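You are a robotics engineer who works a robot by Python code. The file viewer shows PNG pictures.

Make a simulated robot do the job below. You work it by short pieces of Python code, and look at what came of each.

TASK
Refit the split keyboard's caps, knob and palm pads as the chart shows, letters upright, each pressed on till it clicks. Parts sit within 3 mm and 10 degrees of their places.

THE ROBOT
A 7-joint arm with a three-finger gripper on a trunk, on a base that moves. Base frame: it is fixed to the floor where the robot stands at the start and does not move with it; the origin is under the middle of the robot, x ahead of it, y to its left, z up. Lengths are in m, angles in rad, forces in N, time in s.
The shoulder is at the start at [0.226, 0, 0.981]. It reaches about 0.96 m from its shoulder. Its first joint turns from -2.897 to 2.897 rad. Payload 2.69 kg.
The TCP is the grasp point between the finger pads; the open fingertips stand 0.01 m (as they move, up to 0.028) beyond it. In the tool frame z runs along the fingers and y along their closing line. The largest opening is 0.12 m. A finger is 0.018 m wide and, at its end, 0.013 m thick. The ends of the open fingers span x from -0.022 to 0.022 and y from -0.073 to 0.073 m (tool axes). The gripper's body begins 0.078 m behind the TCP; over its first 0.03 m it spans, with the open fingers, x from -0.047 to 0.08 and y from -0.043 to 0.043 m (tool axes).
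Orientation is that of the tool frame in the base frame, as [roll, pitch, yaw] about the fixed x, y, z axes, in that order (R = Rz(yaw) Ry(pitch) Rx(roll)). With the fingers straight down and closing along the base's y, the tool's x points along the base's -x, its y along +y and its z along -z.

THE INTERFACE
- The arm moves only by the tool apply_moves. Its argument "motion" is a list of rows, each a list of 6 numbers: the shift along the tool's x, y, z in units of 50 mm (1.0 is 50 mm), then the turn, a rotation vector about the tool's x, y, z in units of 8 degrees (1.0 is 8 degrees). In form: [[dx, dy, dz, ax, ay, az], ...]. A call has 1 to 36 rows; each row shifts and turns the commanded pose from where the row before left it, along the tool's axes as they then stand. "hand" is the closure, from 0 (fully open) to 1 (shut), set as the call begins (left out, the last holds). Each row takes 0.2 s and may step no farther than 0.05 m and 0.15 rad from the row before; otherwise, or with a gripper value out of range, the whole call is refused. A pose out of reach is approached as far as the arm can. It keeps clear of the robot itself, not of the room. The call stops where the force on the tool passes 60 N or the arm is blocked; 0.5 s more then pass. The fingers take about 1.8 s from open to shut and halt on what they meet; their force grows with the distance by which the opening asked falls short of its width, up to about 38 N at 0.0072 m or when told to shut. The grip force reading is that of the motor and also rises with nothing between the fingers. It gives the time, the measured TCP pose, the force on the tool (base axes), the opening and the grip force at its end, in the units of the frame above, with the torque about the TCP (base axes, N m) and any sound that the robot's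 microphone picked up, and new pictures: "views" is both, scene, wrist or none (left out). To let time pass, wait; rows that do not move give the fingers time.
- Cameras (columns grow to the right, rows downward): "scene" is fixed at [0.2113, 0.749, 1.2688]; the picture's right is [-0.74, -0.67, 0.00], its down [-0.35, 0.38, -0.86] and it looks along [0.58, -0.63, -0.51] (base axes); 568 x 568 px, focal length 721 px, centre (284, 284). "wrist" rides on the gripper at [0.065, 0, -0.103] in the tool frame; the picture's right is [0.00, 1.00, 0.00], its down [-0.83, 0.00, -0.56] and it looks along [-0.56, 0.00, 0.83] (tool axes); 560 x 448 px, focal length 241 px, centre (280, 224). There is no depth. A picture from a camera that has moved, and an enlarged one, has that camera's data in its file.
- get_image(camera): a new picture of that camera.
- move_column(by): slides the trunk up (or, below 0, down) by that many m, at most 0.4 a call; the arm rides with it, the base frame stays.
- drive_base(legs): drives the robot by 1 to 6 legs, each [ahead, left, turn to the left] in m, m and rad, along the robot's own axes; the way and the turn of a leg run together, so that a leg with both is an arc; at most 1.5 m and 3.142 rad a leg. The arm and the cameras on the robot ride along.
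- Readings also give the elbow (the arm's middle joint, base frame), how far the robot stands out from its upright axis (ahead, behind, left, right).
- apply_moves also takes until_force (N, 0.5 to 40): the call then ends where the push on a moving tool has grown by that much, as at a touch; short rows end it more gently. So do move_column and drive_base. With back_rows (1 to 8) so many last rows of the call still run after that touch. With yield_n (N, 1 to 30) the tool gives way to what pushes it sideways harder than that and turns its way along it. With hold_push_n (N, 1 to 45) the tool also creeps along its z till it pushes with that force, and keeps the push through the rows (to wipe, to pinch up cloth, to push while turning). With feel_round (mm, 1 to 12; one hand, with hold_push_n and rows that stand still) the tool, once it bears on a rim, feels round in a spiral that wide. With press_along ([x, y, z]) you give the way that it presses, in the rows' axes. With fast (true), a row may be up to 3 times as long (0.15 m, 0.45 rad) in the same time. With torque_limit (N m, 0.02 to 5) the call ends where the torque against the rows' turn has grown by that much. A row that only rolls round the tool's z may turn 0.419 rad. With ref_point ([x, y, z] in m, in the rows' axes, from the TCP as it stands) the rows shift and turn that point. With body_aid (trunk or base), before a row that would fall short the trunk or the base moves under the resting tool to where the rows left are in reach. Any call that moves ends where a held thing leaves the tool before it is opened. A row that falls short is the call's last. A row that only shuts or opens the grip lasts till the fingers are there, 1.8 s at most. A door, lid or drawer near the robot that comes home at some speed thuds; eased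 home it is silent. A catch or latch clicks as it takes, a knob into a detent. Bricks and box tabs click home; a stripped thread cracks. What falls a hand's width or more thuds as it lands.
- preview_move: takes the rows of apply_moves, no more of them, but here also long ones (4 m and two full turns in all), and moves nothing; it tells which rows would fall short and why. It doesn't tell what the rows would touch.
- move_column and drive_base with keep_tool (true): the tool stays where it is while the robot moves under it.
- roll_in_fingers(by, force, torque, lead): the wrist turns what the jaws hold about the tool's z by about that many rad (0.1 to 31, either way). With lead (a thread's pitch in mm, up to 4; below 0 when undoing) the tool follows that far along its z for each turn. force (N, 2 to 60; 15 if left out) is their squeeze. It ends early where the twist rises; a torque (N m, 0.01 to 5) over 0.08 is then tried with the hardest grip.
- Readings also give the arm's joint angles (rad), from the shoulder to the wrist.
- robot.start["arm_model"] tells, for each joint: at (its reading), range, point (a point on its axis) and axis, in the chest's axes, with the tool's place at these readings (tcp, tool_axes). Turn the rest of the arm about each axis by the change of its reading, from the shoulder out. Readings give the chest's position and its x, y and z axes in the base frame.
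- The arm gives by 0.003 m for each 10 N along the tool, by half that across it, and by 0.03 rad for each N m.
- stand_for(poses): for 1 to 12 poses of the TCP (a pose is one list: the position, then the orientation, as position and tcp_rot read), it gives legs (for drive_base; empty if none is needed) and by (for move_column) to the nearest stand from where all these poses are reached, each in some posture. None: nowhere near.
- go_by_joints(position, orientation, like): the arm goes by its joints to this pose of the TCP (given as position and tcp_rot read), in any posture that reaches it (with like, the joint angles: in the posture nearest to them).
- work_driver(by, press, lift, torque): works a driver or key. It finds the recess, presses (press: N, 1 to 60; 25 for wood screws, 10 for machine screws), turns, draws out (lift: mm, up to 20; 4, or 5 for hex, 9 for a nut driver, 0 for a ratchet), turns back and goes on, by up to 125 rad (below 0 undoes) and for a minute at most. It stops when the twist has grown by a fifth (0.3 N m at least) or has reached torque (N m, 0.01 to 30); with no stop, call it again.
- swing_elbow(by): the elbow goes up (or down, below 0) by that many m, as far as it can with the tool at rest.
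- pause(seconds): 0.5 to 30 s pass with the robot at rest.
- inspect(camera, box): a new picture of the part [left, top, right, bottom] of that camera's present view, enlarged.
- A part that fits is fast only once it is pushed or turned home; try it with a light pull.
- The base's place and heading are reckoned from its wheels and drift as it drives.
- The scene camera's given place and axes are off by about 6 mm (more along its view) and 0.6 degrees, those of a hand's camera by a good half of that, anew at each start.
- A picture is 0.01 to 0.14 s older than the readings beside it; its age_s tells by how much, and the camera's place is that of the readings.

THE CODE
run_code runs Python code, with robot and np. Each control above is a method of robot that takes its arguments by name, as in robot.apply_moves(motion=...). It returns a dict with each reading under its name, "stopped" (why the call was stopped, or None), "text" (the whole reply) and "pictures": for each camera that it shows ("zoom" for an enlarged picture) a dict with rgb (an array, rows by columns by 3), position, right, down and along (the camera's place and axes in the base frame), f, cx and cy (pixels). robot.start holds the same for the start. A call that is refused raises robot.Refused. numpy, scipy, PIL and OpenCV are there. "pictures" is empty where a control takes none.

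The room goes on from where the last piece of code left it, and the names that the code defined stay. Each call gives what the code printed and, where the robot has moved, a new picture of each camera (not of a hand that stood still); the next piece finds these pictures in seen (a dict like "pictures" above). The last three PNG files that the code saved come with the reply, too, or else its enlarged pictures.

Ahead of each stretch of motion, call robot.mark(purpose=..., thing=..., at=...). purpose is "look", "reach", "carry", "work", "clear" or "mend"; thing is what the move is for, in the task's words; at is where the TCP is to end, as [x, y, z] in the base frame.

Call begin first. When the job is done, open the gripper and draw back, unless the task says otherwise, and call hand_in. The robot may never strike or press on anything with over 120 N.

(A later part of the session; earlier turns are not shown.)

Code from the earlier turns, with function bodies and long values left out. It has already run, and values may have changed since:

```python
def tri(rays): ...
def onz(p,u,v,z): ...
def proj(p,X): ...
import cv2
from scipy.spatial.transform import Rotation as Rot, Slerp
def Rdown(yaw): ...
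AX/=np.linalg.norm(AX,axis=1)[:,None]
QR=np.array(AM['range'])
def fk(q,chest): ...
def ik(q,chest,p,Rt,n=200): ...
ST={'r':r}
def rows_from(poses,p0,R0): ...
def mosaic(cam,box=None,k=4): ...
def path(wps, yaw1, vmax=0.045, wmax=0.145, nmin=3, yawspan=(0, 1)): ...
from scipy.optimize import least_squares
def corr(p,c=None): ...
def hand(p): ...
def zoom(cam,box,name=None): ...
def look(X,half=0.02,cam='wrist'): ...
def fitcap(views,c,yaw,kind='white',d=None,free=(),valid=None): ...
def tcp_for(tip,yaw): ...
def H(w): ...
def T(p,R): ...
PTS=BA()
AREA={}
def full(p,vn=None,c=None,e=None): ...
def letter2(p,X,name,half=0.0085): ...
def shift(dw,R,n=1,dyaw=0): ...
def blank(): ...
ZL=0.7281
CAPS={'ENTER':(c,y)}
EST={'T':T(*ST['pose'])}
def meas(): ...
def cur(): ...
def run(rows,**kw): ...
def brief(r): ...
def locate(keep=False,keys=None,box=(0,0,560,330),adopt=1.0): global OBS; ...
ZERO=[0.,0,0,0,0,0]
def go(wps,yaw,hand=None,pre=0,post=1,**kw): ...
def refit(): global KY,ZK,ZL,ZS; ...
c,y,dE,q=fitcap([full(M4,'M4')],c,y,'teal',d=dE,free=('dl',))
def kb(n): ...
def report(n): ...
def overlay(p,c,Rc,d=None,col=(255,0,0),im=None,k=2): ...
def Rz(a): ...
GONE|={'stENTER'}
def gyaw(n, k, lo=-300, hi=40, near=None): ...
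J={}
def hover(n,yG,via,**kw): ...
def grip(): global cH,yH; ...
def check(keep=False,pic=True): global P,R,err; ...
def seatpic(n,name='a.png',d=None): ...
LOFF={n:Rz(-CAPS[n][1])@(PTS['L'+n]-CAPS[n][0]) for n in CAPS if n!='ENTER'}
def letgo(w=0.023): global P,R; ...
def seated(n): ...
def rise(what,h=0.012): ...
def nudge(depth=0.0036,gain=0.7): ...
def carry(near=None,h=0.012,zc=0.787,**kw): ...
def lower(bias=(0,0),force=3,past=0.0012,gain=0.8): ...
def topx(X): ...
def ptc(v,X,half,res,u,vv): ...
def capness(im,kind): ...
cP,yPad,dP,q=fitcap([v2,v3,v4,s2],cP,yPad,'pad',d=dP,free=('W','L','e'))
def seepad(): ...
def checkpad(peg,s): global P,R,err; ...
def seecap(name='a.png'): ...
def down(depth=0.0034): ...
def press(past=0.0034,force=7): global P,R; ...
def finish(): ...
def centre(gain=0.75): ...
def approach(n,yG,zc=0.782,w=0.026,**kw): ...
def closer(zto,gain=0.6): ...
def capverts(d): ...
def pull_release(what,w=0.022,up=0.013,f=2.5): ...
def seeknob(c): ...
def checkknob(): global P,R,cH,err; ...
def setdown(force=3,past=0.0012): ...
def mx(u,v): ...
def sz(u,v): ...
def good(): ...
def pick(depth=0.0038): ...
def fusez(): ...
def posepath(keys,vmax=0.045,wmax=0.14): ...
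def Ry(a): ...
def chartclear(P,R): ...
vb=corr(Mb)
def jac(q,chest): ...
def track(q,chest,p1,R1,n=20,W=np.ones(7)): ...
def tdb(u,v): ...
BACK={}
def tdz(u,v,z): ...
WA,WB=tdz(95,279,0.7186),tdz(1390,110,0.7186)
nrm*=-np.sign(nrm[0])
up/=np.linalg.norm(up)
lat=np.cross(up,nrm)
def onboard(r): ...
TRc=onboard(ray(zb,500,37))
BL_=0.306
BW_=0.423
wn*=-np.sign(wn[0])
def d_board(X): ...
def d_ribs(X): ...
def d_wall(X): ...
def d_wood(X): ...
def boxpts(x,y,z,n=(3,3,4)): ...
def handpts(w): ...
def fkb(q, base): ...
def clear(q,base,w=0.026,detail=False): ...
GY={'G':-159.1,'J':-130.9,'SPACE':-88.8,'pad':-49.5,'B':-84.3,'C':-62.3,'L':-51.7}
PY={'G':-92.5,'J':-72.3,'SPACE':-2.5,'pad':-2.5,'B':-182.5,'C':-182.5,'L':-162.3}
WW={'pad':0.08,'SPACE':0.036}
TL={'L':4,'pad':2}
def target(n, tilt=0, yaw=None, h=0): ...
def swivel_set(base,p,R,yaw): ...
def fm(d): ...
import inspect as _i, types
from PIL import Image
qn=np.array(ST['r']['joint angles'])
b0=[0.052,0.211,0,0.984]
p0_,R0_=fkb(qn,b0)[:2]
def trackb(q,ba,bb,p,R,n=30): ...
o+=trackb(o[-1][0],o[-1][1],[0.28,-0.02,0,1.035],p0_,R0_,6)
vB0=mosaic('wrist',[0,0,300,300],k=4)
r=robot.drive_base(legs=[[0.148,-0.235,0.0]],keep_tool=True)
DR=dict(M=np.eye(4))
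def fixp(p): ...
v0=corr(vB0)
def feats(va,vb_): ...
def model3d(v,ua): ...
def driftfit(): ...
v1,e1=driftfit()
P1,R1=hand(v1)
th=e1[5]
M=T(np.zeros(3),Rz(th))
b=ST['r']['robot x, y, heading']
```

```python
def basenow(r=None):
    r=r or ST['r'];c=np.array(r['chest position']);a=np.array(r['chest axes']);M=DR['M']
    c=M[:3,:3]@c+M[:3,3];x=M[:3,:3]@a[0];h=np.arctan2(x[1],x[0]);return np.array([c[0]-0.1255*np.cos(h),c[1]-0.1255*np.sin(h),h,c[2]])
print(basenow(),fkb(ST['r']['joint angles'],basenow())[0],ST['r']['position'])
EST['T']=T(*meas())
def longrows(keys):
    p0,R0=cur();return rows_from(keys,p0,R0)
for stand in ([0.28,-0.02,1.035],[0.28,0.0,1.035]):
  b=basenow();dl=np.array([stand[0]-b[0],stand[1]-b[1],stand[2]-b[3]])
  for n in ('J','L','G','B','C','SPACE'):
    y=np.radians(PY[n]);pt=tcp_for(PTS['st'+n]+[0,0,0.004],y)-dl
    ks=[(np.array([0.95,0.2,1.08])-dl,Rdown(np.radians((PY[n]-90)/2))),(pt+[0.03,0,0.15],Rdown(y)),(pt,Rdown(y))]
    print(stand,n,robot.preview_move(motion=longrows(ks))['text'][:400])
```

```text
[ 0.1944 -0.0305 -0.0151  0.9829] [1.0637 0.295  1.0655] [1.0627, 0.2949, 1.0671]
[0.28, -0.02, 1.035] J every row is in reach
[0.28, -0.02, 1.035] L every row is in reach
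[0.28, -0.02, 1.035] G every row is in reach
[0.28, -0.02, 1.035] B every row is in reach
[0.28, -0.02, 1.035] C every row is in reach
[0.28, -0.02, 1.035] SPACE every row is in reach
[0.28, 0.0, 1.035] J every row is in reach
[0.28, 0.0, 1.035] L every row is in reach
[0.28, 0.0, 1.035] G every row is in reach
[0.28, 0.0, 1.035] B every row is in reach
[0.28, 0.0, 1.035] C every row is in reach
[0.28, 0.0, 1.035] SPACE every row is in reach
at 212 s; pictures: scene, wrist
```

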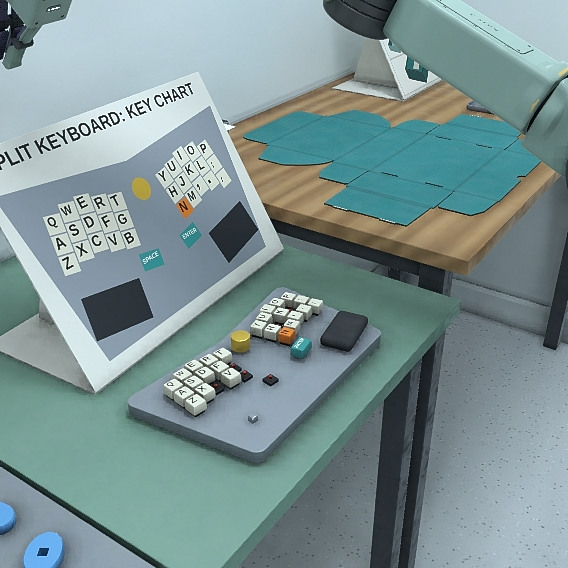

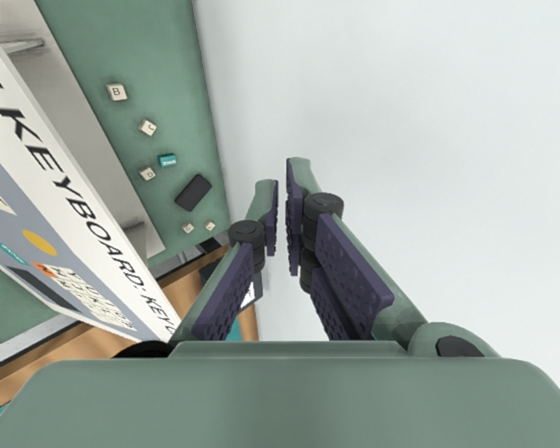

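```python
r=robot.drive_base(legs=[[0.089,0.014,0.0]],keep_tool=True);ST['r']=r;print(r['text'])
if not r['stopped']:
    r=robot.move_column(by=0.051,keep_tool=True);ST['r']=r;print(r['text'])
v1,e1=driftfit()
P1,R1=hand(v1);th=e1[5];M=T(np.zeros(3),Rz(th));M[:3,3]=(P1+e1[:3]-Rz(th)@P1)*[1,1,0]
print(basenow(),'hand moved',(P1+e1[:3]-hand(vB0)[0])*1000)
Image.fromarray(v1['rgb'][:1330,:1400]).resize((700,665)).save('a.png')
```

```text
time: 214.5
position: [1.064, 0.2952, 1.0667]
tcp_rot: [2.415, 0.066, 1.624]
contact_force: [0.6, 0.0, 0.1]
ft_torque: [0.01, 0.0, 0.03]
grip_width: 0.0041
grip_force: 0.0
joint angles: [0.154, 2.014, -1.34, 1.511, -1.857, 1.677, -0.33]
elbow: [0.8315, -0.0406, 1.1453]
trunk travel left (down, up): [-0.561, 0.052]
robot x, y, heading: [0.2839, -0.0209, -0.016]
stands out: [0.805, 0.306, 0.413, 0.306]
chest position: [0.4105, -0.021, 0.9832]
chest axes: [[0.9999, -0.0157, 0.0002], [0.0157, 0.9999, 0.0001], [-0.0002, -0.0001, 1.0]]
time: 215.9
position: [1.0641, 0.2945, 1.0669]
tcp_rot: [2.417, 0.064, 1.624]
contact_force: [-0.1, 0.5, -0.4]
ft_torque: [-0.02, -0.01, 0.01]
grip_width: 0.0041
grip_force: 0.1
joint angles: [0.176, 1.955, -1.391, 1.602, -1.904, 1.637, -0.257]
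elbow: [0.8385, -0.0518, 1.1746]
trunk travel left (down, up): [-0.612, 0.001]
robot x, y, heading: [0.284, -0.0209, -0.016]
stands out: [0.805, 0.306, 0.413, 0.306]
chest position: [0.41, -0.0209, 1.0324]
chest axes: [[0.9999, -0.0157, -0.0002], [0.0157, 0.9999, 0.0], [0.0002, 0.0, 1.0]]
246 on caps 49 med px 0.226632414507435 e [-0.1498  0.753  -0.5401  1.8536  0.8945  2.6114]
[ 0.2845 -0.0189 -0.0157  1.0324] hand moved [  1.1989 -14.2894  -1.3529]
at 216 s; pictures: scene, wrist, a.png
```

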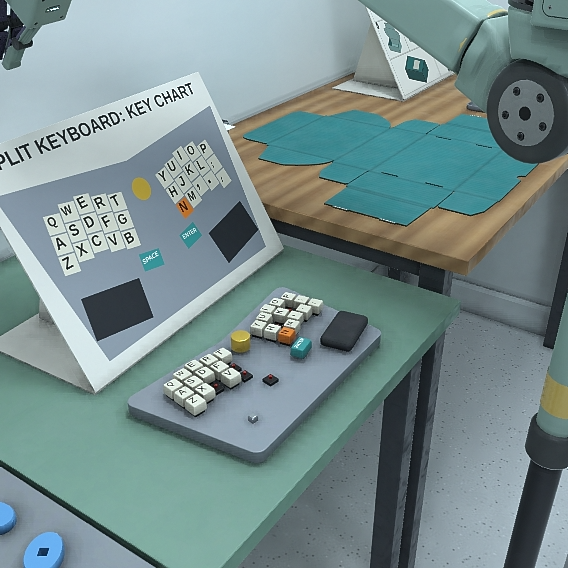

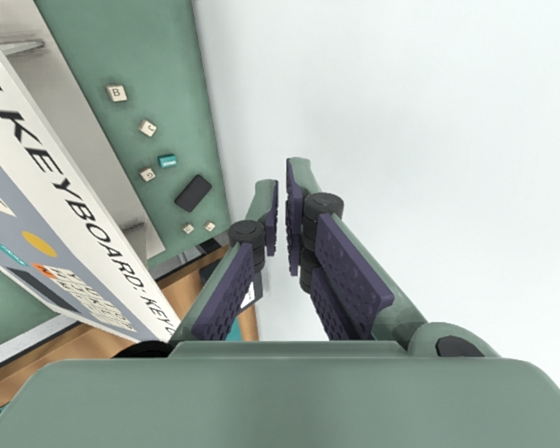

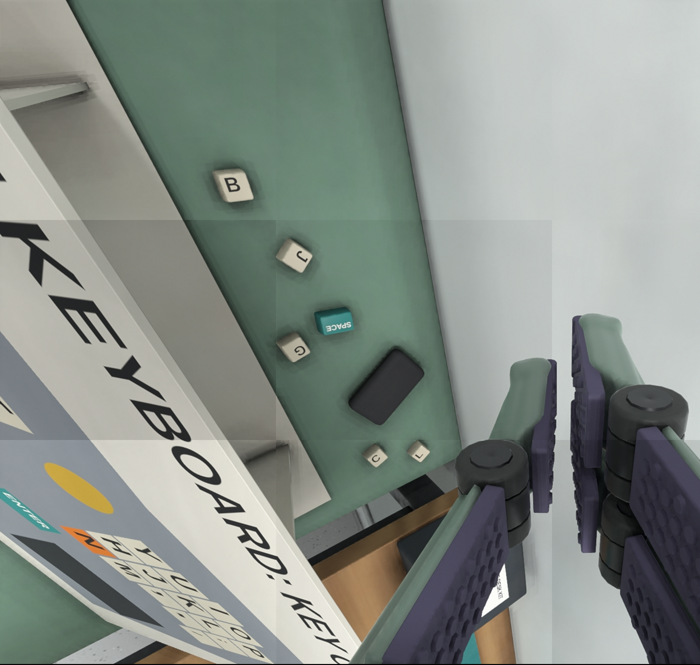

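```python
EST['T']=T(*meas());ST['yaw']=np.radians(-83)
BS=basenow()
def loc(p,R,b):
    Rb=Rz(b[2]);return Rb.T@(p-[b[0],b[1],0]),Rb.T@R
def simpath(q,poses,b=None,n=2):
    b=BS if b is None else b;out=[]
    for p,R in poses:
        q=track(q,np.array([0.1255,0,b[3]]),*loc(p,R,b),n=n);out.append(q.copy())
    return out
def swingmax(q,b=None,m=0.02,dz=1):
    b=BS if b is None else b;chs=np.array([0.1255,0,b[3]]);pl,Rl=fk(q,chs)[:2];q=np.array(q,float);z0=fk(q,chs)[2][3][2]
    for i in range(300):
        pc,Rc,Jm,pts=jac(q,chs);nv=np.linalg.svd(Jm)[2][-1]
        if fk(q+1e-3*nv,chs)[2][3][2]<pts[3][2]:nv=-nv
        q2,_=ik(q+0.015*nv,chs,pl,Rl,5)
        if (q2<QR[:,0]+m).any() or (q2>QR[:,1]-m).any() or fk(q2,chs)[2][3][2]<pts[3][2]+1e-5 or fk(q2,chs)[2][3][2]>z0+dz:break
        q=q2
    return q
qn=np.array(ST['r']['joint angles'])
pJ,RJ=target('J')
for hs in (None,0.28,0.2,0.12,0.06):
    q=qn
    if hs is not None:
        rows,poses=posepath([(pJ+[0,0,0.28],RJ)]+([(pJ+[0,0,hs],RJ)] if hs<0.28 else []));q=simpath(q,poses)[-1]
        print('at',hs,q,fkb(q,BS)[2][3],fm(clear(q,BS,0.026,True)));q=swingmax(q);print('  swung',q,fkb(q,BS)[2][3])
        q=simpath(q,[(pJ,RJ)],n=20)[-1]
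    else:
        rows,poses=posepath([(pJ+[0,0,0.28],RJ),(pJ,RJ)]);q=simpath(q,poses)[-1]
    print('  bottom',q,fkb(q,BS)[2][3],fm(clear(q,BS,0.026,True)))
q=swingmax(qn);print('swung here',q,fkb(q,BS)[2][3])
rows,poses=posepath([(pJ+[0,0,0.28],RJ),(pJ,RJ)]);q=simpath(q,poses)[-1];print('  bottom',q,fkb(q,BS)[2][3],fm(clear(q,BS,0.026,True)))
```

```text
bottom [ 0.072   1.4502 -1.4911  1.0604 -1.7149  1.581   0.1103] [ 0.8694 -0.0188  0.9919] board -29(forearm) rib -1(forearm) wall 34(cam) wood 145(elbow)
at 0.28 [-0.0779  1.8519 -1.3292  0.7338 -1.5547  1.939  -0.0235] [0.8507 0.0331 1.1404] board 78(finger) rib 104(forearm) wall 34(cam) wood 296(finger)
  swung [-0.1315  2.1427 -2.1453  0.7336 -0.7884  1.667  -0.141 ] [0.8175 0.0431 1.2112]
  bottom [-0.06    1.8629 -2.2717  1.0602 -0.9237  1.1613  0.0011] [0.8597 0.02   1.1143] board 18(forearm) rib 40(forearm) wall 34(cam) wood 218(body)
at 0.2 [ 0.0128  1.7247 -1.3501  0.937  -1.5755  1.8391  0.068 ] [0.8654 0.0018 1.0952] board 66(finger) rib 68(forearm) wall 34(cam) wood 250(elbow)
  swung [-0.0972  2.141  -2.2793  0.9367 -0.6997  1.449  -0.1113] [0.8222 0.0299 1.2074]
  bottom [-0.1013  1.9045 -2.3823  1.0602 -0.8088  1.1177 -0.0397] [0.8551 0.0315 1.1262] board 21(forearm) rib 47(forearm) wall 34(cam) wood 218(body)
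at 0.12 [ 0.0573  1.61   -1.4     1.0384 -1.624   1.7378  0.1074] [ 0.8711 -0.014   1.0525] board 45(body) rib 37(forearm) wall 34(cam) wood 205(elbow)
  swung [-0.1719  2.135  -2.5424  1.0381 -0.5291  1.235  -0.1601] [0.8227 0.0469 1.2004]
  bottom [-0.1916  1.9689 -2.5961  1.0601 -0.5841  1.0495 -0.1318] [0.845  0.0557 1.1442] board 25(forearm) rib 59(forearm) wall 34(cam) wood 218(body)
at 0.06 [ 0.0718  1.5288 -1.4451  1.0676 -1.6685  1.6604  0.1161] [ 0.8715 -0.019   1.0217] board 18(forearm) rib 15(forearm) wall 34(cam) wood 174(elbow)
  swung [-0.1669  2.0537 -2.5434  1.0673 -0.5809  1.1407 -0.132 ] [0.8355 0.0472 1.1738]
  bottom [-0.1809  1.9628 -2.5723  1.0601 -0.6093  1.056  -0.1208] [0.8462 0.0529 1.1426] board 24(forearm) rib 58(forearm) wall 34(cam) wood 218(body)
swung here [ 0.1955  2.1388 -1.5618  1.602  -1.7253  1.4578 -0.2125] [ 0.8139 -0.0516  1.2264]
  bottom [ 0.0665  1.5894 -1.7294  1.0604 -1.4765  1.4417  0.1137] [ 0.8717 -0.0173  1.0336] board -11(forearm) rib 6(forearm) wall 34(cam) wood 186(elbow)
at 216 s; pictures: none, as the robot has not moved
```

```python
def simcheck(poses,w=0.026,q=None,verbose=True):
    q=np.array(ST['r']['joint angles']) if q is None else q;qs=simpath(q,poses,basenow());b=basenow()
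    ds=[clear(k,b,w,True) for k in qs];worst={k:min((d[k] for d in ds),key=lambda v:v[0]) for k in ds[0]}
    lim=np.minimum(np.array(qs)-QR[:,0],QR[:,1]-np.array(qs)).min(0)
    if verbose:print('worst',fm(worst),'| end',fm(ds[-1]),'| q',qs[-1],'elbow',fkb(qs[-1],b)[2][3],'margin',lim)
    return qs,worst
rows,poses=posepath([(pJ+[0.003,0.012,0.27],RJ),(pJ+[0,0,0.16],RJ)])
qs,wst=simcheck(poses);print(len(rows),robot.preview_move(motion=rows)['text'])
if min(v[0] for v in wst.values())>25:
    ST['ytarget']=np.radians(GY['J']);r=run(rows+[ZERO],hand=H(0.026));print(r['elbow'],r['chest position'],fm(clear(r['joint angles'],basenow(),0.026,True)))
    v2=mosaic('wrist',[0,0,560,345]);Image.fromarray(v2['rgb'][:1400]).resize((1400,875),Image.LANCZOS).save('a.png')
```

```text
worst board 48(body) rib 51(forearm) wall 30(cam) wood 226(elbow) | end board 48(body) rib 51(forearm) wall 34(cam) wood 226(elbow) | q [ 0.0387  1.6639 -1.3684  0.9975 -1.6021  1.7911  0.0922] elbow [ 0.8691 -0.0074  1.0729] margin [2.7173 0.2158 1.1769 0.6857 0.9961 0.0907 2.76  ]
12 every row is in reach
t 218.7 pos [1.1039, 0.2571, 0.9184] yaw -130.9 F [0.1, 0.3, 0.5] T [-0.04, 0.0, 0.01] w 0.0254 gf 0.0 q [0.044, 1.703, -1.44, 0.99, -1.532, 1.754, 0.084]
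  meas-est [1.1395 0.2457 2.5694]
[0.8692, -0.0074, 1.0842] [0.4103, -0.02, 1.033] board 50(body) rib 53(forearm) wall 33(cam) wood 238(elbow)
at 219 s; pictures: scene, wrist, a.png
```

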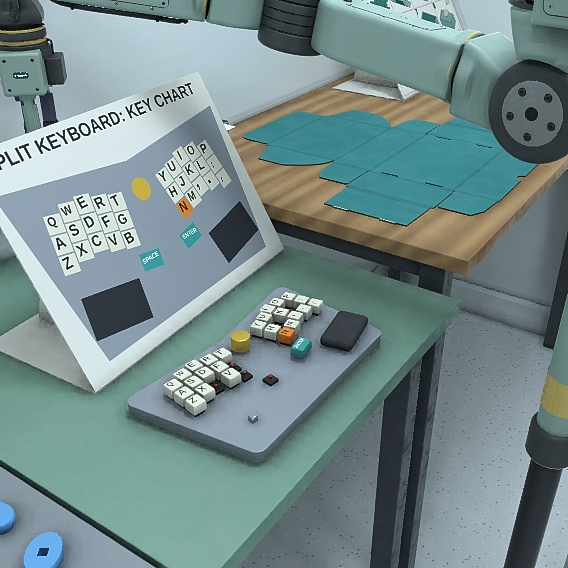

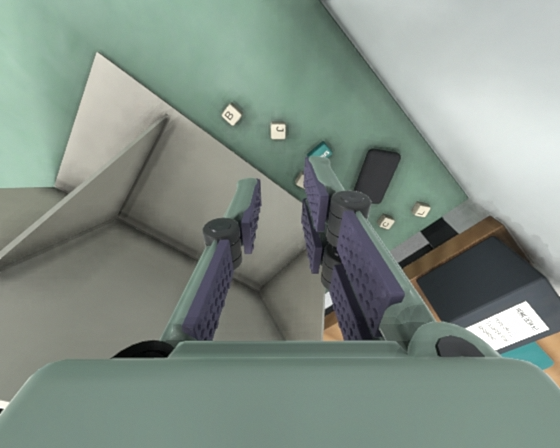

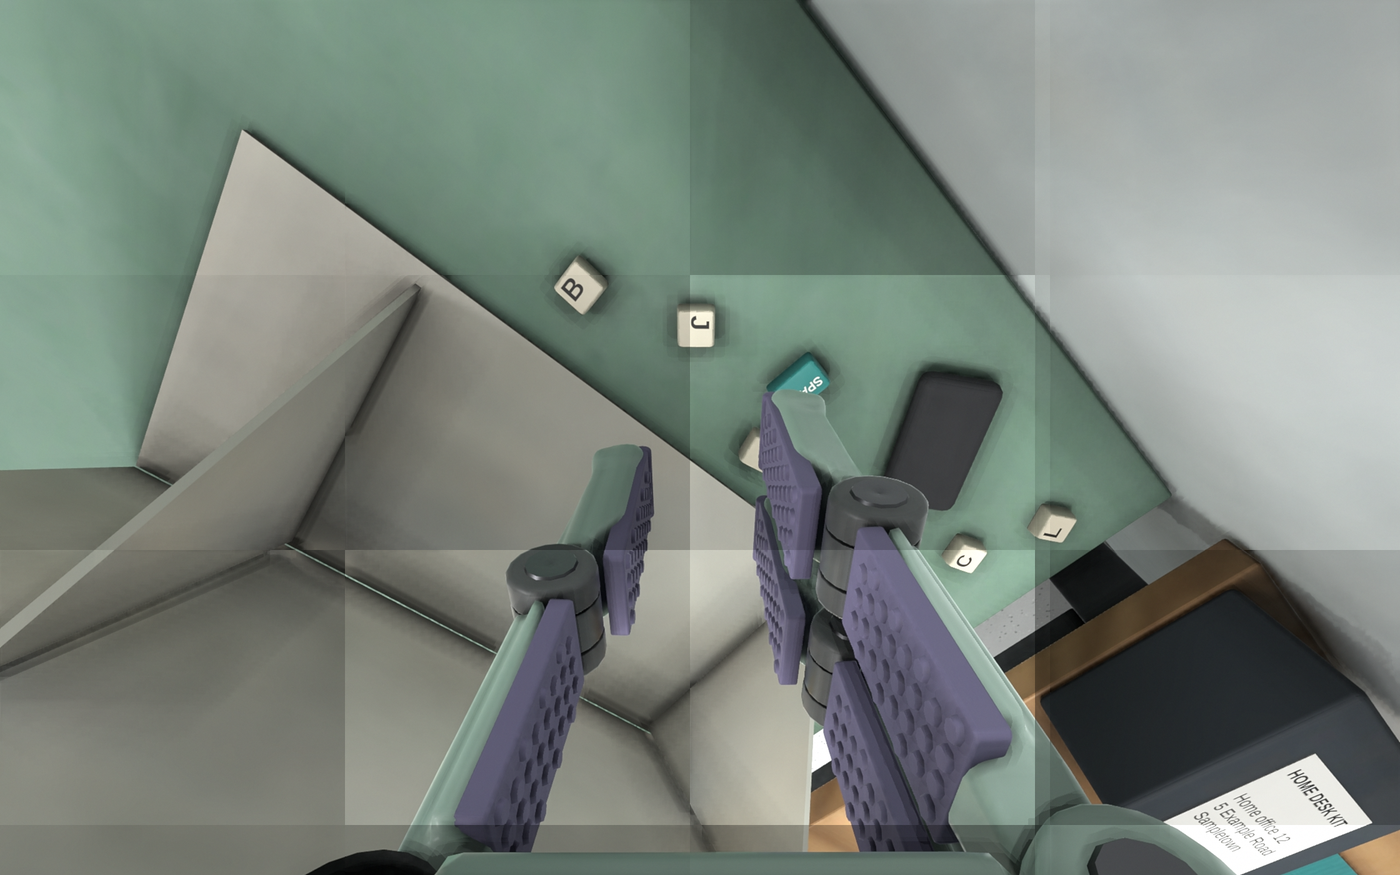

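```python
c2=corr(v2)
s_=1/0.625
bl=onz(c2,1041*s_,699*s_,0.783);br=onz(c2,1232*s_,590*s_,0.783);print('box bottom',bl,br)
d=onz(c2,1365*s_,695*s_,0.8)-c2['position'];t=((br-c2['position'])[:2]@d[:2])/(d[:2]@d[:2]);print('box top right',c2['position']+t*d)
print('tri bl',tri([(corr(v1),795,1080),(c2,1041*s_,699*s_)]) if 0 else '')
print('wall/table edge',[onz(c2,u*s_,v*s_,0.7186) for u,v in ((797,0),(1000,268),(1170,495))],WA,wn)
print([float((onz(c2,u*s_,v*s_,0.7186)-WA)@wn) for u,v in ((797,0),(1000,268),(1170,495))])
print('plate',[onz(c2,u*s_,v*s_,0.72) for u,v in ((242,130),(137,465),(750,503))],'rib foot',onz(c2,416*s_,287*s_,0.72))
VV={}
for n in ('B','J','C','L','SPACE','pad'):
    c,y=BACK[n][:2];y=y if abs(y)<7 else np.radians(y)
    v=corr(look(c,0.05 if n=='pad' else 0.02));VV[n]=v
    kind={'pad':'pad','SPACE':'teal'}.get(n,'white');d={'pad':dP,'SPACE':dE}.get(n)
    a=fitcap([v],c,y,kind,d=d);a=fitcap([v],a[0],a[1],kind,d=d)
    print(n,(a[0]-c)*1000,round(np.degrees(a[1]-y),1),a[3])
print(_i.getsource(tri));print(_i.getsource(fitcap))
```

```text
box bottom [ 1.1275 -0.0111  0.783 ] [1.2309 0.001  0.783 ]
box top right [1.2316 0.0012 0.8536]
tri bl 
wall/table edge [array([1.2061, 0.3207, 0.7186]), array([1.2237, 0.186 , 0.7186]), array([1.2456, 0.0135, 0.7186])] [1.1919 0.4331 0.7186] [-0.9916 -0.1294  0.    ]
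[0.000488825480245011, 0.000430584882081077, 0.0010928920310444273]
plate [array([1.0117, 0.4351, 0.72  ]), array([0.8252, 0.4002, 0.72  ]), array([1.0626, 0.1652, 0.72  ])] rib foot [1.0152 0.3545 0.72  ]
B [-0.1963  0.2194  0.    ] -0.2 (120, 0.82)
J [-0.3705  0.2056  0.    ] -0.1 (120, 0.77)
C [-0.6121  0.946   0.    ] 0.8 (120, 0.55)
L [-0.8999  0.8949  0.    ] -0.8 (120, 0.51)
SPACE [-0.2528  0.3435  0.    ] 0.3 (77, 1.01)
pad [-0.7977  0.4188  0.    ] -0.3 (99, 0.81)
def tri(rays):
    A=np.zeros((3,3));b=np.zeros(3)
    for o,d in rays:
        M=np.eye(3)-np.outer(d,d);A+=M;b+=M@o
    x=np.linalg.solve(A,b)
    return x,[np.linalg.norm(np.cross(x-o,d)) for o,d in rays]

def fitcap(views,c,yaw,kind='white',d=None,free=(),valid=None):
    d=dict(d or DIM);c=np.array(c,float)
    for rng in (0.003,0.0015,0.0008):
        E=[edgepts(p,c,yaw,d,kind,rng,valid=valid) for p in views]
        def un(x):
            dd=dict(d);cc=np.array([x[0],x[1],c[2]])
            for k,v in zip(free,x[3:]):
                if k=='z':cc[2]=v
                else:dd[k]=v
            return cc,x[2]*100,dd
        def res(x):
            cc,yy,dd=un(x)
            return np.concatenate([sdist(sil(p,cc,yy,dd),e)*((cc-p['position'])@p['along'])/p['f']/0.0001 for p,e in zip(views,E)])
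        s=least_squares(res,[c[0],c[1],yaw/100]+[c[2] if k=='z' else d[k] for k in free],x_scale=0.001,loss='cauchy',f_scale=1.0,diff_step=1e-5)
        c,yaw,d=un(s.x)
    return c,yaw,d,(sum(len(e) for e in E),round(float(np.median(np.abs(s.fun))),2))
at 219 s; pictures: 2699_zoom.png, 2701_zoom.png, 2703_zoom.png
```

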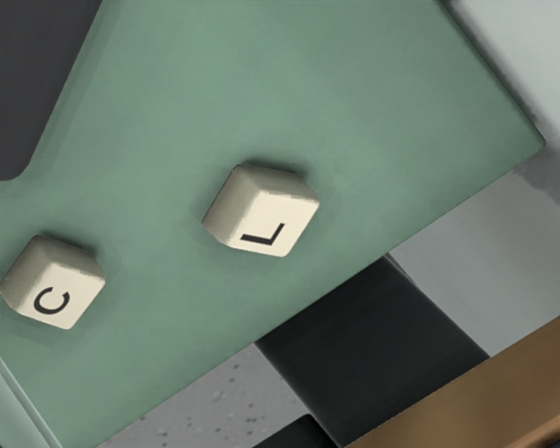

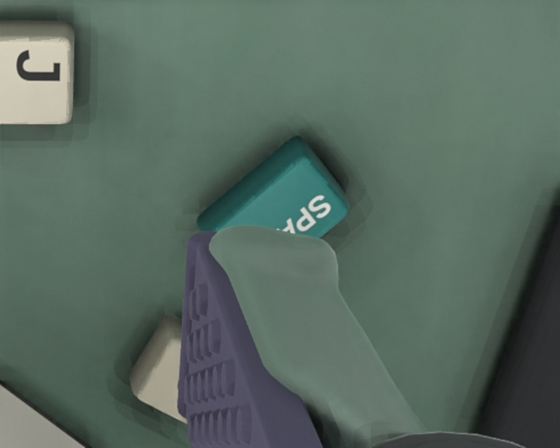

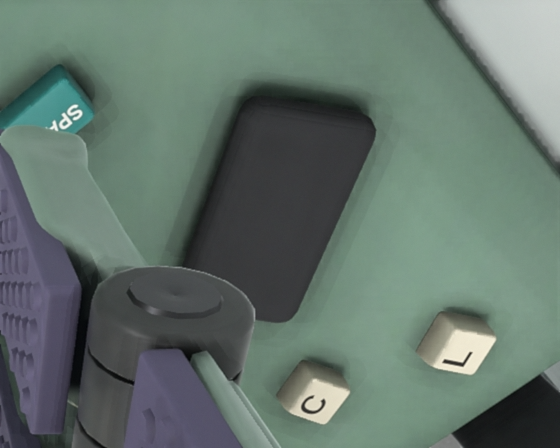

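```python
def d_wood(X):
    ye=-0.015+(X[:,0]-1.047)*0.117
    a=np.sqrt(np.maximum(X[:,1]-ye,0)**2+np.maximum(X[:,2]-0.783,0)**2+np.maximum(0.60-X[:,0],0)**2)
    b=np.sqrt(np.maximum(X[:,1]-ye+0.005,0)**2+np.maximum(X[:,2]-0.857,0)**2+np.maximum(1.125-X[:,0],0)**2)
    return np.minimum(a,b)
BV={'v0':vB0,'v1':v1,'v2':v2};BO=[];WH=['B','J','G','C','L']
def bdet(vn,X0=None):
    q=corr(BV[vn]);out=[]
    for n in WH:
        if 'L'+n in GONE:continue
        c,y=BACK[n][:2];X=PTS.get('L'+n,c+Rz(y)@[0.002,0.002,0]);AREA.pop('tmp',None)
        uv=letter2(q,X,'tmp')
        if uv is not None:out.append((vn,n,uv,int(AREA['tmp'])))
    AREA.pop('tmp',None);return out
print([BACK[n][1] for n in WH])
for vn in BV:BO+=bdet(vn)
print([(a,b,d) for a,b,c,d in BO])
def backBA():
    vs=list(BV);ns=[n for n in WH]
    def res(x):
        X=np.c_[x[6*len(vs):].reshape(-1,2),np.full(len(ns),ZL)];o=[]
        for vn,n,uv,_ in BO:
            i=vs.index(vn);q=full(BV[vn],None,None,x[6*i:6*i+6]);Xn=X[ns.index(n)]
            o.append((proj(q,Xn)-uv)*np.linalg.norm(Xn-q['position'])/q['f']/(0.0002 if vn in('v0','v1') else 0.0001))
        return np.r_[np.concatenate(o),(x[:6*len(vs)].reshape(-1,6)/([0.0007]*3+[0.002]*3)).ravel()]
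    s=least_squares(res,np.r_[np.zeros(6*len(vs)),np.array([BACK[n][0][:2] for n in ns]).ravel()],x_scale=0.001,loss='soft_l1',f_scale=2)
    for n,x in zip(ns,s.x[6*len(vs):].reshape(-1,2)):PTS['L'+n]=np.r_[x,ZL]
    E={v:s.x[6*i:6*i+6] for i,v in enumerate(vs)};print('rms',np.sqrt(np.mean(s.fun[:2*len(BO)]**2)),{v:(e*1000).round(1) for v,e in E.items()});return E
E=backBA()
for n in WH+['SPACE','pad']:
    c,y=BACK[n][:2];kind={'pad':'pad','SPACE':'teal'}.get(n,'white');d={'pad':dP,'SPACE':dE}.get(n)
    vs=[full(BV[v],None,None,E[v]) for v in (['v0','v1'] if n in('G','SPACE') else BV)]
    a=fitcap(vs,c,y,kind,d=d);a=fitcap(vs,a[0],a[1],kind,d=d);CAPS[n]=(a[0],a[1])
    if n in WH:LOFF[n]=Rz(-a[1])@(PTS['L'+n]-a[0]);AREA['L'+n]=[o[3] for o in BO if o[1]==n][-1]
    print(n,a[0],round(np.degrees(a[1]),1),a[3],LOFF.get(n,np.zeros(3))*1000)
r=robot.swing_elbow(by=0.125);ST['r']=r;print(r['text']);print(fm(clear(r['joint angles'],basenow(),0.026,True)))
```

```text
[np.float64(1.6711025697068431), np.float64(-0.7134177772659194), np.float64(-1.206127597948271), np.float64(2.054252529597326), np.float64(2.239257430308725)]
[('v0', 'B', 3301), ('v0', 'J', 1693), ('v0', 'G', 2160), ('v0', 'C', 1880), ('v0', 'L', 1321), ('v1', 'B', 3367), ('v1', 'J', 1731), ('v1', 'G', 2184), ('v1', 'C', 1908), ('v2', 'B', 3482), ('v2', 'J', 1846), ('v2', 'G', 233), ('v2', 'C', 1886), ('v2', 'L', 1500)]
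rms 1.9727767564704284 {'v0': array([-0. , -0.2, -0.1, -0.5,  0.1, -1.1]), 'v1': array([-0.2,  0.5, -0.5,  1.7,  1. ,  1.2]), 'v2': array([ 0.2, -0.3,  0.5, -1.2,  0.1, -0.1])}
B [1.0742 0.3051 0.7303] 95.6 (360, 1.5) [1.6381 2.0846 0.    ]
J [1.1026 0.2574 0.7303] -40.9 (360, 1.56) [1.447 2.156 0.   ]
G [1.0872 0.187  0.7303] -69.3 (240, 1.78) [1.9572 3.1822 0.    ]
C [1.1391 0.0562 0.7303] 119.8 (360, 2.14) [2.107  2.3244 0.    ]
L [1.1869 0.0423 0.7303] 128.2 (360, 1.81) [1.0319 3.5637 0.    ]
SPACE [1.1231 0.2028 0.7303] -89.6 (240, 1.4) [0. 0. 0.]
pad [1.1602 0.1306 0.7326] 129.9 (268, 1.84) [0. 0. 0.]
time: 220.6
position: [1.1045, 0.2563, 0.9169]
tcp_rot: [3.141, 0.002, 0.856]
contact_force: [0.0, -0.6, 0.6]
ft_torque: [-0.03, 0.0, 0.04]
grip_width: 0.0254
grip_force: 0.0
joint angles: [-0.124, 2.14, -2.407, 0.988, -0.618, 1.346, -0.136]
elbow: [0.825, 0.0335, 1.2063]
trunk travel left (down, up): [-0.612, 0.001]
robot x, y, heading: [0.284, -0.0209, -0.016]
stands out: [0.881, 0.306, 0.362, 0.306]
chest position: [0.4106, -0.0201, 1.033]
chest axes: [[0.9999, -0.0157, -0.0001], [0.0157, 0.9999, 0.0001], [0.0001, -0.0001, 1.0]]
board 51(body) rib 97(forearm) wall 32(cam) wood 239(finger)
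at 221 s; pictures: scene, wrist
```

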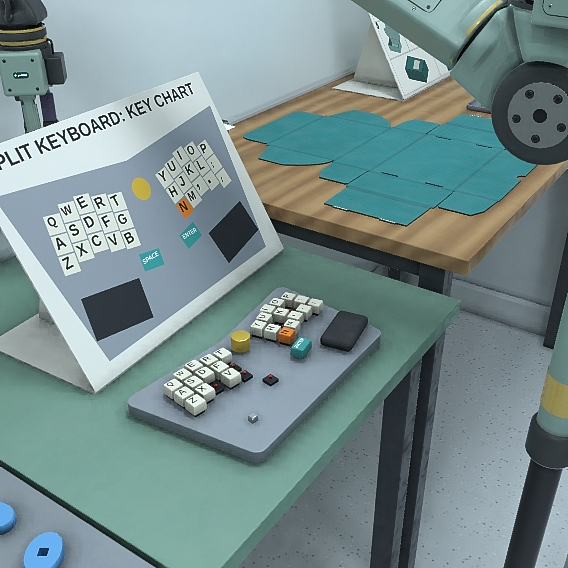

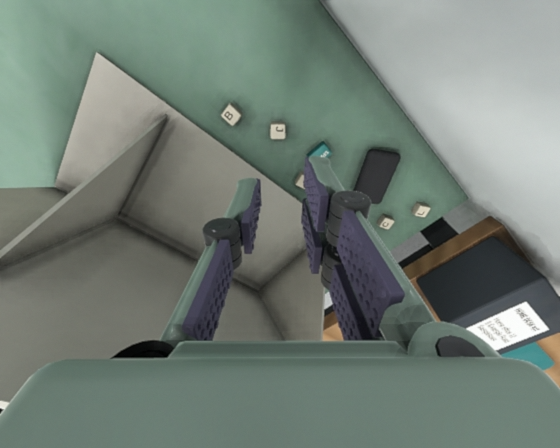

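```python
BO=[o for o in BO if not(o[0]=='v2' and o[1]=='G')];E=backBA()
def refitback():
  for n in WH+['SPACE','pad']:
    if 'L'+n in GONE:continue
    c,y=CAPS[n];kind={'pad':'pad','SPACE':'teal'}.get(n,'white');d={'pad':dP,'SPACE':dE}.get(n)
    vs=[full(BV[v],None,None,E[v]) for v in (['v0','v1'] if n in('G','SPACE') else BV)]
    a=fitcap(vs,c,y,kind,d=d);a=fitcap(vs,a[0],a[1],kind,d=d);CAPS[n]=(a[0],a[1]);BACK[n]=(a[0],a[1])
    if n in WH:LOFF[n]=Rz(-a[1])@(PTS['L'+n]-a[0]);AREA['L'+n]=[o[3] for o in BO if o[1]==n][-1]
    print(n,a[0],round(np.degrees(a[1]),1),a[3],LOFF.get(n,np.zeros(3))*1000)
refitback()
EST['T']=T(*meas());P,R=locate(box=(0,0,560,345));print(list(ST['det']))
c,y=CAPS['J'];yG=y-np.pi/2;J.clear();J.update(n='J',yG=yG,rel=np.pi/2)
rows=path([tcp_for(c+[0,0,0.06],yG)],yG,nmin=5)
def rowposes(rows):
    M=EST['T'].copy();o=[]
    for w in rows:M=M@T(np.array(w[:3])*0.05,Rot.from_rotvec(np.array(w[3:])*np.radians(8)).as_matrix());o.append((M[:3,3].copy(),M[:3,:3].copy()))
    return o
qs,wst=simcheck(rowposes(rows));print(robot.preview_move(motion=rows)['text'])
r=run(rows+[ZERO]);print(r['elbow'],r['chest position'],fm(clear(r['joint angles'],basenow(),0.026,True)))
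qs,wst=simcheck([target('J')])
```

```text
rms 0.1590881335230906 {'v0': array([-0. , -0.2,  0. , -0.3,  0. , -1. ]), 'v1': array([-0.2,  0.4, -0.5,  1.9,  0.9,  1. ]), 'v2': array([ 0.3, -0.2,  0.4, -1.1, -0.4, -0. ])}
B [1.0743 0.3051 0.7303] 95.6 (360, 1.51) [1.647  2.0804 0.    ]
J [1.1027 0.2576 0.7303] -40.7 (360, 1.61) [1.4983 2.1084 0.    ]
G [1.0872 0.187  0.7303] -69.4 (240, 1.9) [1.5591 2.3011 0.    ]
C [1.1393 0.0563 0.7303] 119.2 (360, 1.91) [2.0716 2.3822 0.    ]
L [1.1871 0.0424 0.7303] 127.9 (360, 1.78) [0.9977 3.5639 0.    ]
SPACE [1.1231 0.2029 0.7303] -89.6 (240, 1.47) [0. 0. 0.]
pad [1.1603 0.1306 0.7326] 130.0 (275, 2.13) [0. 0. 0.]
pnp M97 4 rms 0.041 mm; corr [ 0.2777  1.3479  0.8299  0.5908 -0.0394  0.0458] sd [0.3382 0.2784 0.3235] []
  true-est [0.2777 1.3479 0.8299] [ 0.5908 -0.0394  0.0458]
['LB', 'LJ', 'LC', 'LL']
worst board 46(body) rib 71(forearm) wall 32(cam) wood 224(body) | end board 50(body) rib 71(forearm) wall 35(cam) wood 224(body) | q [-0.1241  2.0355 -2.4505  1.074  -0.6679  1.1681 -0.0974] elbow [0.8402 0.0368 1.1701] margin [2.7383 0.0363 0.1151 0.9744 2.1945 0.6937 2.8748]
every row is in reach
t 222.1 pos [1.0975, 0.2581, 0.819] yaw -130.9 F [0.3, 1.1, -0.2] T [-0.01, 0.0, 0.0] w 0.0254 gf 0.1 q [-0.009, 1.918, -2.143, 1.089, -0.974, 1.274, 0.03]
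  meas-est [-4.9153  0.8706 -0.0691]
[0.8541, 0.0066, 1.1418] [0.4092, -0.0195, 1.0351] board 48(body) rib 54(forearm) wall 39(cam) wood 226(body)
worst board 16(forearm) rib 34(forearm) wall 34(cam) wood 220(body) | end board 16(forearm) rib 34(forearm) wall 34(cam) wood 220(body) | q [-0.0281  1.8221 -2.1861  1.0598 -1.0159  1.1961  0.0273] elbow [0.8625 0.0121 1.105 ] margin [2.8342 0.3421 0.3796 1.0249 1.8465 0.811  2.9747]
at 222 s; pictures: scene, wrist, 2724_zoom.png, 2725_zoom.png, 2726_zoom.png
```

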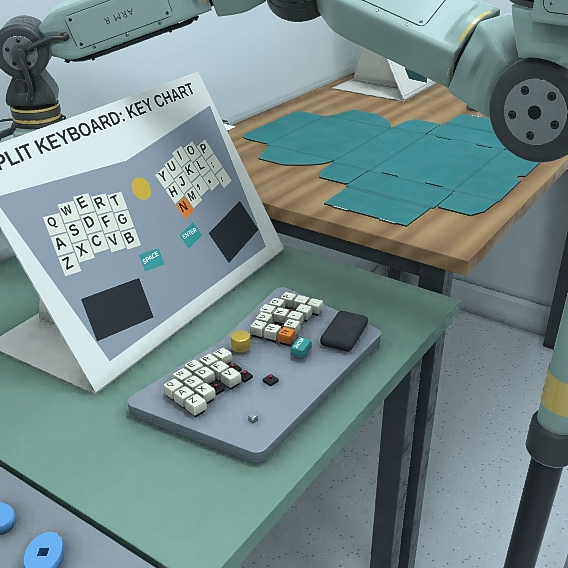

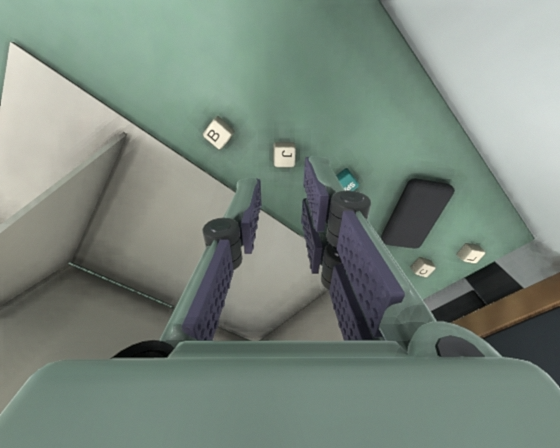

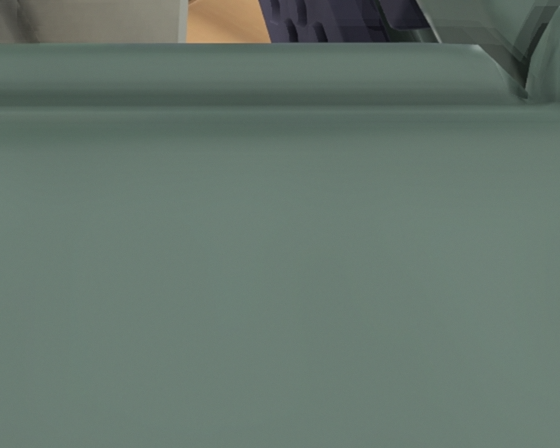

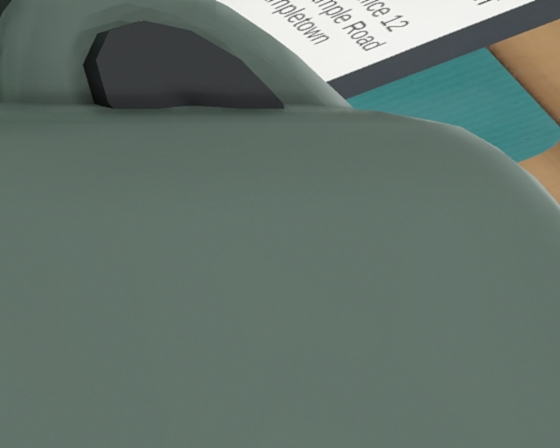

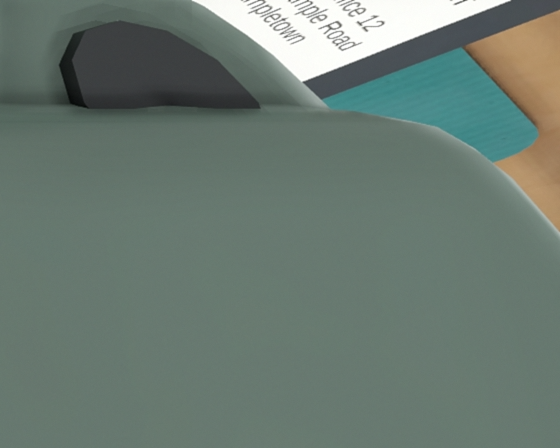

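```python
BS=basenow();qn=np.array(ST['r']['joint angles'])
for h in (0.04,0.02,0.013,0):
    ss=swivel_set(BS,*target('J',h=h),GY['J'])
    print(h,[(round(q[2],2),round(fkb(q,BS)[2][3][2],3),round(clear(q,BS)*1000)) for q in ss[::4] if q[2]<-1.45])
p=robot.get_image(camera='scene')['pictures']['scene'];p=dict(p);p['cam']='scene'
z=corr(zoom('scene',[0,0,220,220]));im=cv2.resize(z['rgb'],None,fx=2,fy=2,interpolation=cv2.INTER_CUBIC)
pt,Rt,pts,axs=fkb(qn,BS);W=pts[5]
for t in np.linspace(0,1,6):
    X=W+t*(pts[4]-W);uv=proj(z,X)*2;d=(X-z['position'])@z['along'];cv2.circle(im,(int(uv[0]),int(uv[1])),int(0.037*z['f']/d*2),(255,0,0),1,cv2.LINE_AA)
for s in np.linspace(0,BW_,9):
    uv=proj(z,TRc-s*lat)*2;cv2.circle(im,(int(uv[0]),int(uv[1])),3,(0,0,255),-1)
Image.fromarray(im).save('a.png')
```

```text
0.04 [(np.float64(-1.66), np.float64(1.048), 18), (np.float64(-1.76), np.float64(1.065), 23), (np.float64(-1.85), np.float64(1.081), 28), (np.float64(-1.95), np.float64(1.097), 34), (np.float64(-2.05), np.float64(1.112), 34), (np.float64(-2.15), np.float64(1.125), 34), (np.float64(-2.25), np.float64(1.137), 34), (np.float64(-2.35), np.float64(1.148), 34), (np.float64(-2.45), np.float64(1.157), 34)]
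0.02 [(np.float64(-1.68), np.float64(1.038), 2), (np.float64(-1.77), np.float64(1.055), 10), (np.float64(-1.87), np.float64(1.071), 16), (np.float64(-1.97), np.float64(1.087), 22), (np.float64(-2.07), np.float64(1.102), 27), (np.float64(-2.16), np.float64(1.115), 30), (np.float64(-2.26), np.float64(1.127), 33), (np.float64(-2.36), np.float64(1.138), 34), (np.float64(-2.46), np.float64(1.147), 34)]
0.013 [(np.float64(-1.68), np.float64(1.034), -3), (np.float64(-1.78), np.float64(1.051), 4), (np.float64(-1.88), np.float64(1.068), 11), (np.float64(-1.97), np.float64(1.083), 16), (np.float64(-2.07), np.float64(1.098), 21), (np.float64(-2.17), np.float64(1.111), 25), (np.float64(-2.27), np.float64(1.123), 28), (np.float64(-2.37), np.float64(1.134), 31), (np.float64(-2.47), np.float64(1.143), 32)]
0 [(np.float64(-1.69), np.float64(1.028), -14), (np.float64(-1.79), np.float64(1.045), -7), (np.float64(-1.89), np.float64(1.061), 0), (np.float64(-1.98), np.float64(1.077), 6), (np.float64(-2.08), np.float64(1.091), 11), (np.float64(-2.18), np.float64(1.104), 15), (np.float64(-2.28), np.float64(1.116), 18), (np.float64(-2.38), np.float64(1.127), 21), (np.float64(-2.47), np.float64(1.136), 23)]
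at 222 s; pictures: a.png
```

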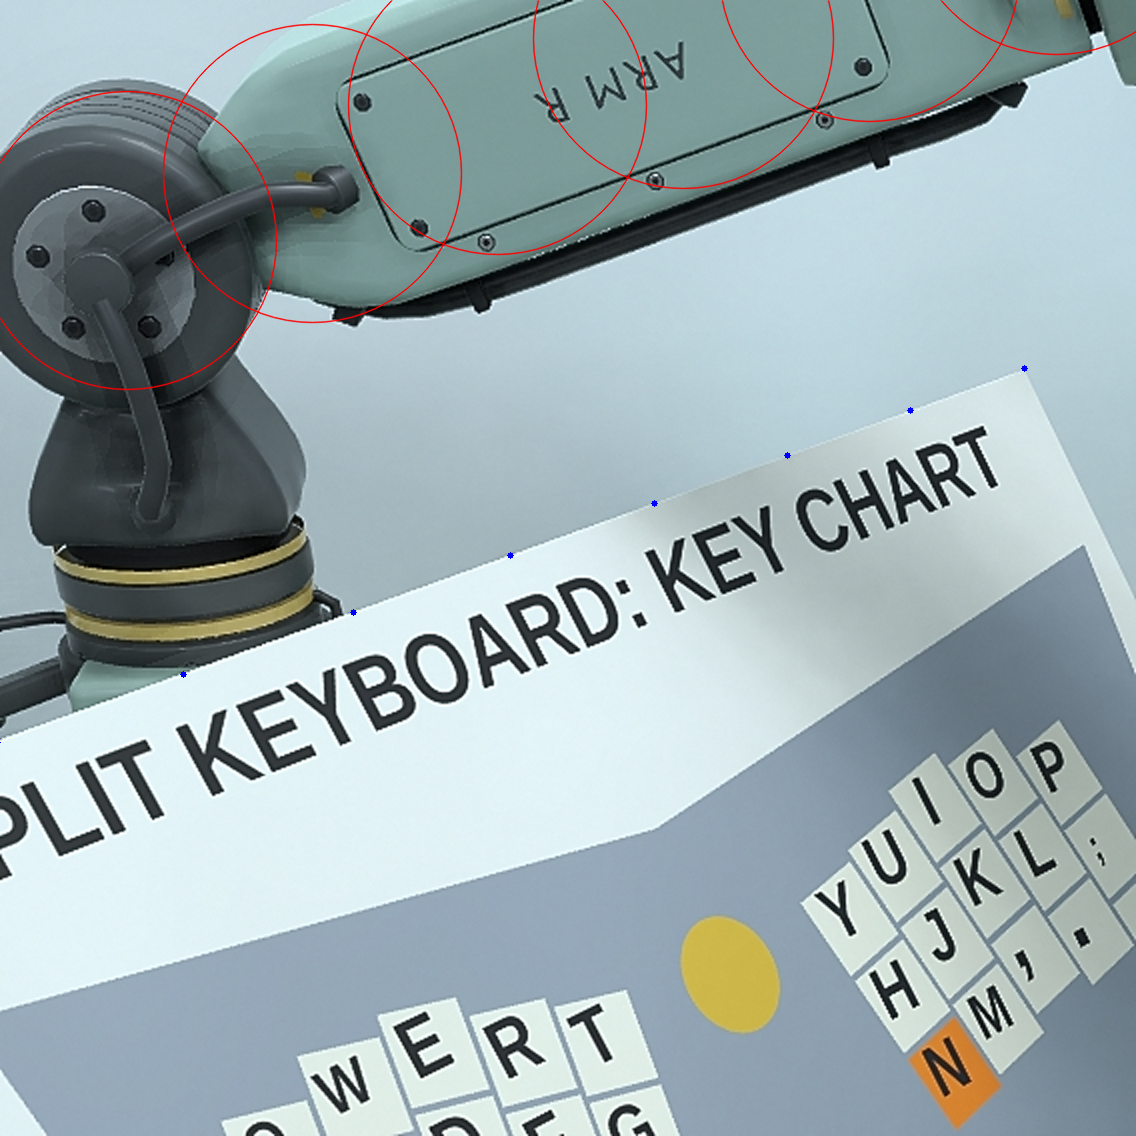

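```python
BV['v3']=mosaic('wrist',[0,0,560,345]);BO+=[o for o in bdet('v3') if abs(o[3]/AREA['L'+o[1]]-1)<0.2];E=backBA()
P,R=locate(box=(0,0,560,345),adopt=0.7)
c,y=CAPS['J']
go([c+[0,0,0.009]],yG,nmin=4);r=ST['r'];print(r['elbow'],r['chest position'],fm(clear(r['joint angles'],basenow(),0.026,True)))
seecap();qs,wst=simcheck([target('J')])
```

```text
rms 0.16030138425648102 {'v0': array([-0.2, -0.5,  0. , -0.9,  0.4, -1.1]), 'v1': array([-0.4,  0.2, -0.4,  1.2,  1.3,  0.9]), 'v2': array([ 0.1, -0.6,  0.5, -1.5, -0. ,  0. ]), 'v3': array([ 0.5,  1. , -0.2,  0. , -0.6, -0.1])}
pnp M98 4 rms 0.016 mm; corr [ 0.5624  1.0331 -0.2253 -0.0748 -0.4225 -0.0989] sd [0.1803 0.1173 0.2705] []
  true-est [-3.3052  0.5341  0.1229] [-3.145  -0.834  -4.3082]
t 223.3 pos [1.0999, 0.2574, 0.7643] yaw -130.4 F [-0.3, -0.5, 0.0] T [0.0, -0.01, -0.01] w 0.0254 gf 0.1 q [-0.003, 1.817, -2.122, 1.073, -1.056, 1.236, 0.035]
  meas-est [-2.4522  0.9363 -3.4511]
  rows 5
[0.8633, 0.0017, 1.1051] [0.4095, -0.02, 1.0335] board 21(forearm) rib 33(forearm) wall 37(cam) wood 219(body)
pnp M99 4 rms 0.037 mm; corr [-0.3748  0.0674 -0.1546 -1.3016 -1.0009  0.0014] sd [0.1231 0.0723 0.2249] []
  true-est [-1.7165  0.3997 -2.8704] [2.2887 7.2311 4.2335]
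cap moved [-0.2121 -0.3552  0.    ] -0.5 (120, 0.46) free z 0.16 | rel to tips [0.5043 1.8797 6.1142] dyaw -0.75 ['LB', 'LJ', 'LC', 'LL']
worst board 13(forearm) rib 30(forearm) wall 34(cam) wood 220(body) | end board 13(forearm) rib 30(forearm) wall 34(cam) wood 220(body) | q [-0.0124  1.8016 -2.1338  1.0609 -1.0675  1.2219  0.0432] elbow [0.8643 0.0071 1.0976] margin [2.8499 0.3626 0.4318 1.026  1.7948 0.7852 2.9588]
at 223 s; pictures: scene, wrist, a.png
```

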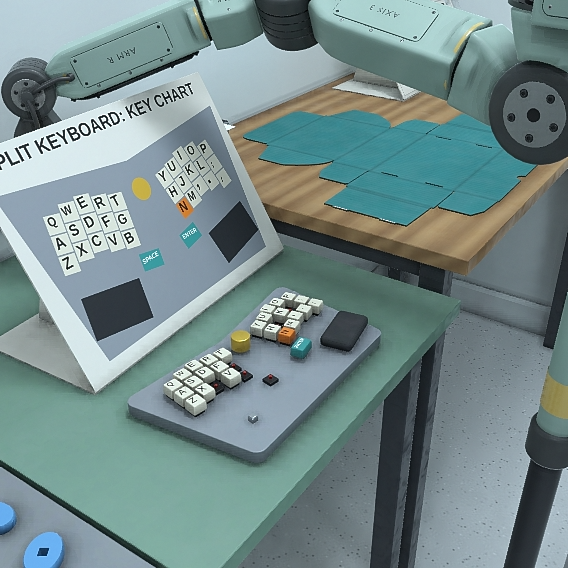

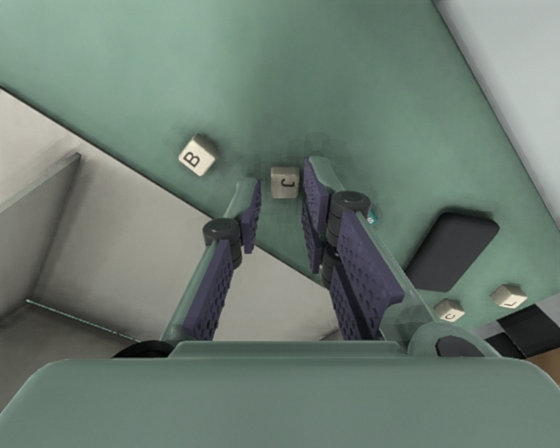

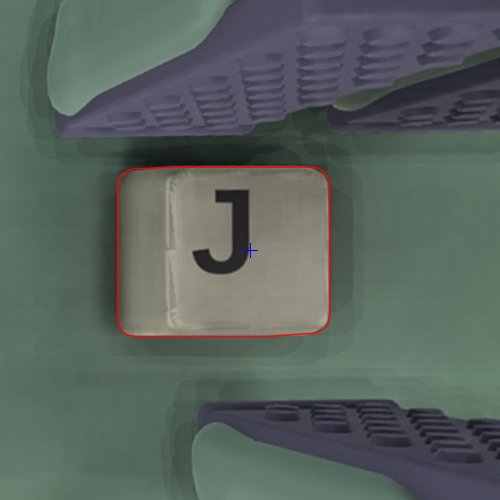

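```python
CAPS['J']=(J['c'],CAPS['J'][1])
def cl(w=0.026):
    r=ST['r'];print('   elbow',r['elbow'],fm(clear(r['joint angles'],basenow(),w,True)))
down(0.0038);cl()
if not good() and not J['moved']:nudge(0.0038);cl()
print(good());print(fusez()*1000)
```

```text
t 224.2 pos [1.101, 0.2573, 0.755] yaw -130.5 F [0.5, -0.3, 0.1] T [0.02, -0.01, 0.0] w 0.0254 gf 0.0 q [-0.009, 1.798, -2.129, 1.061, -1.065, 1.223, 0.031]
  meas-est [-1.6961  1.3484 -0.7009]
pnp M100 3 rms 0.034 mm; corr [ 0.9836 -0.1432 -0.0876 -1.6642 -0.6931  1.5089] sd [0.1312 0.071  0.2194] []
  true-est [ 0.0238  0.6998 -0.8019] [ 1.1197 -2.6311  0.4559]
cap moved [ 0.1202 -0.1286  0.    ] -0.2 (120, 0.57) free z -0.16 | rel to tips [-0.6325  0.574  -4.6044] dyaw -0.44 ['LB', 'LJ', 'LL']
   elbow [0.8644, 0.0057, 1.0951] board 12(forearm) rib 29(forearm) wall 35(cam) wood 219(body)
t 224.7 pos [1.1025, 0.258, 0.7556] yaw -130.5 F [-1.0, -0.4, -0.9] T [-0.01, -0.02, 0.01] w 0.0254 gf 0.0 q [-0.009, 1.799, -2.128, 1.061, -1.065, 1.225, 0.031]
  meas-est [-0.5924  1.0898 -0.9511]
pnp M101 3 rms 0.007 mm; corr [ 0.8271  0.6946  1.3287 -0.7282 -0.3541  1.3354] sd [0.129  0.0701 0.2148] []
  true-est [ 0.3056  0.4006 -0.1627] [-0.5205 -0.2595 -0.0172]
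cap moved [ 0.1106 -0.1223  0.    ] -0.3 (120, 0.49) free z -0.26 | rel to tips [-0.4693  0.4028 -3.6406] dyaw -0.55 ['LB', 'LJ', 'LL']
   elbow [0.8622, 0.0045, 1.0967] board 13(forearm) rib 30(forearm) wall 35(cam) wood 219(body)
True
tip over cap top: size [-3.4529 -3.5553 -3.4599] camera -5.416935286743696 tcp -3.5863810503166116 pnp -3.6405891651558746 ['LB', 'LJ', 'LL']
-3.8422951785091772
at 225 s; pictures: scene, wrist, a.png
```

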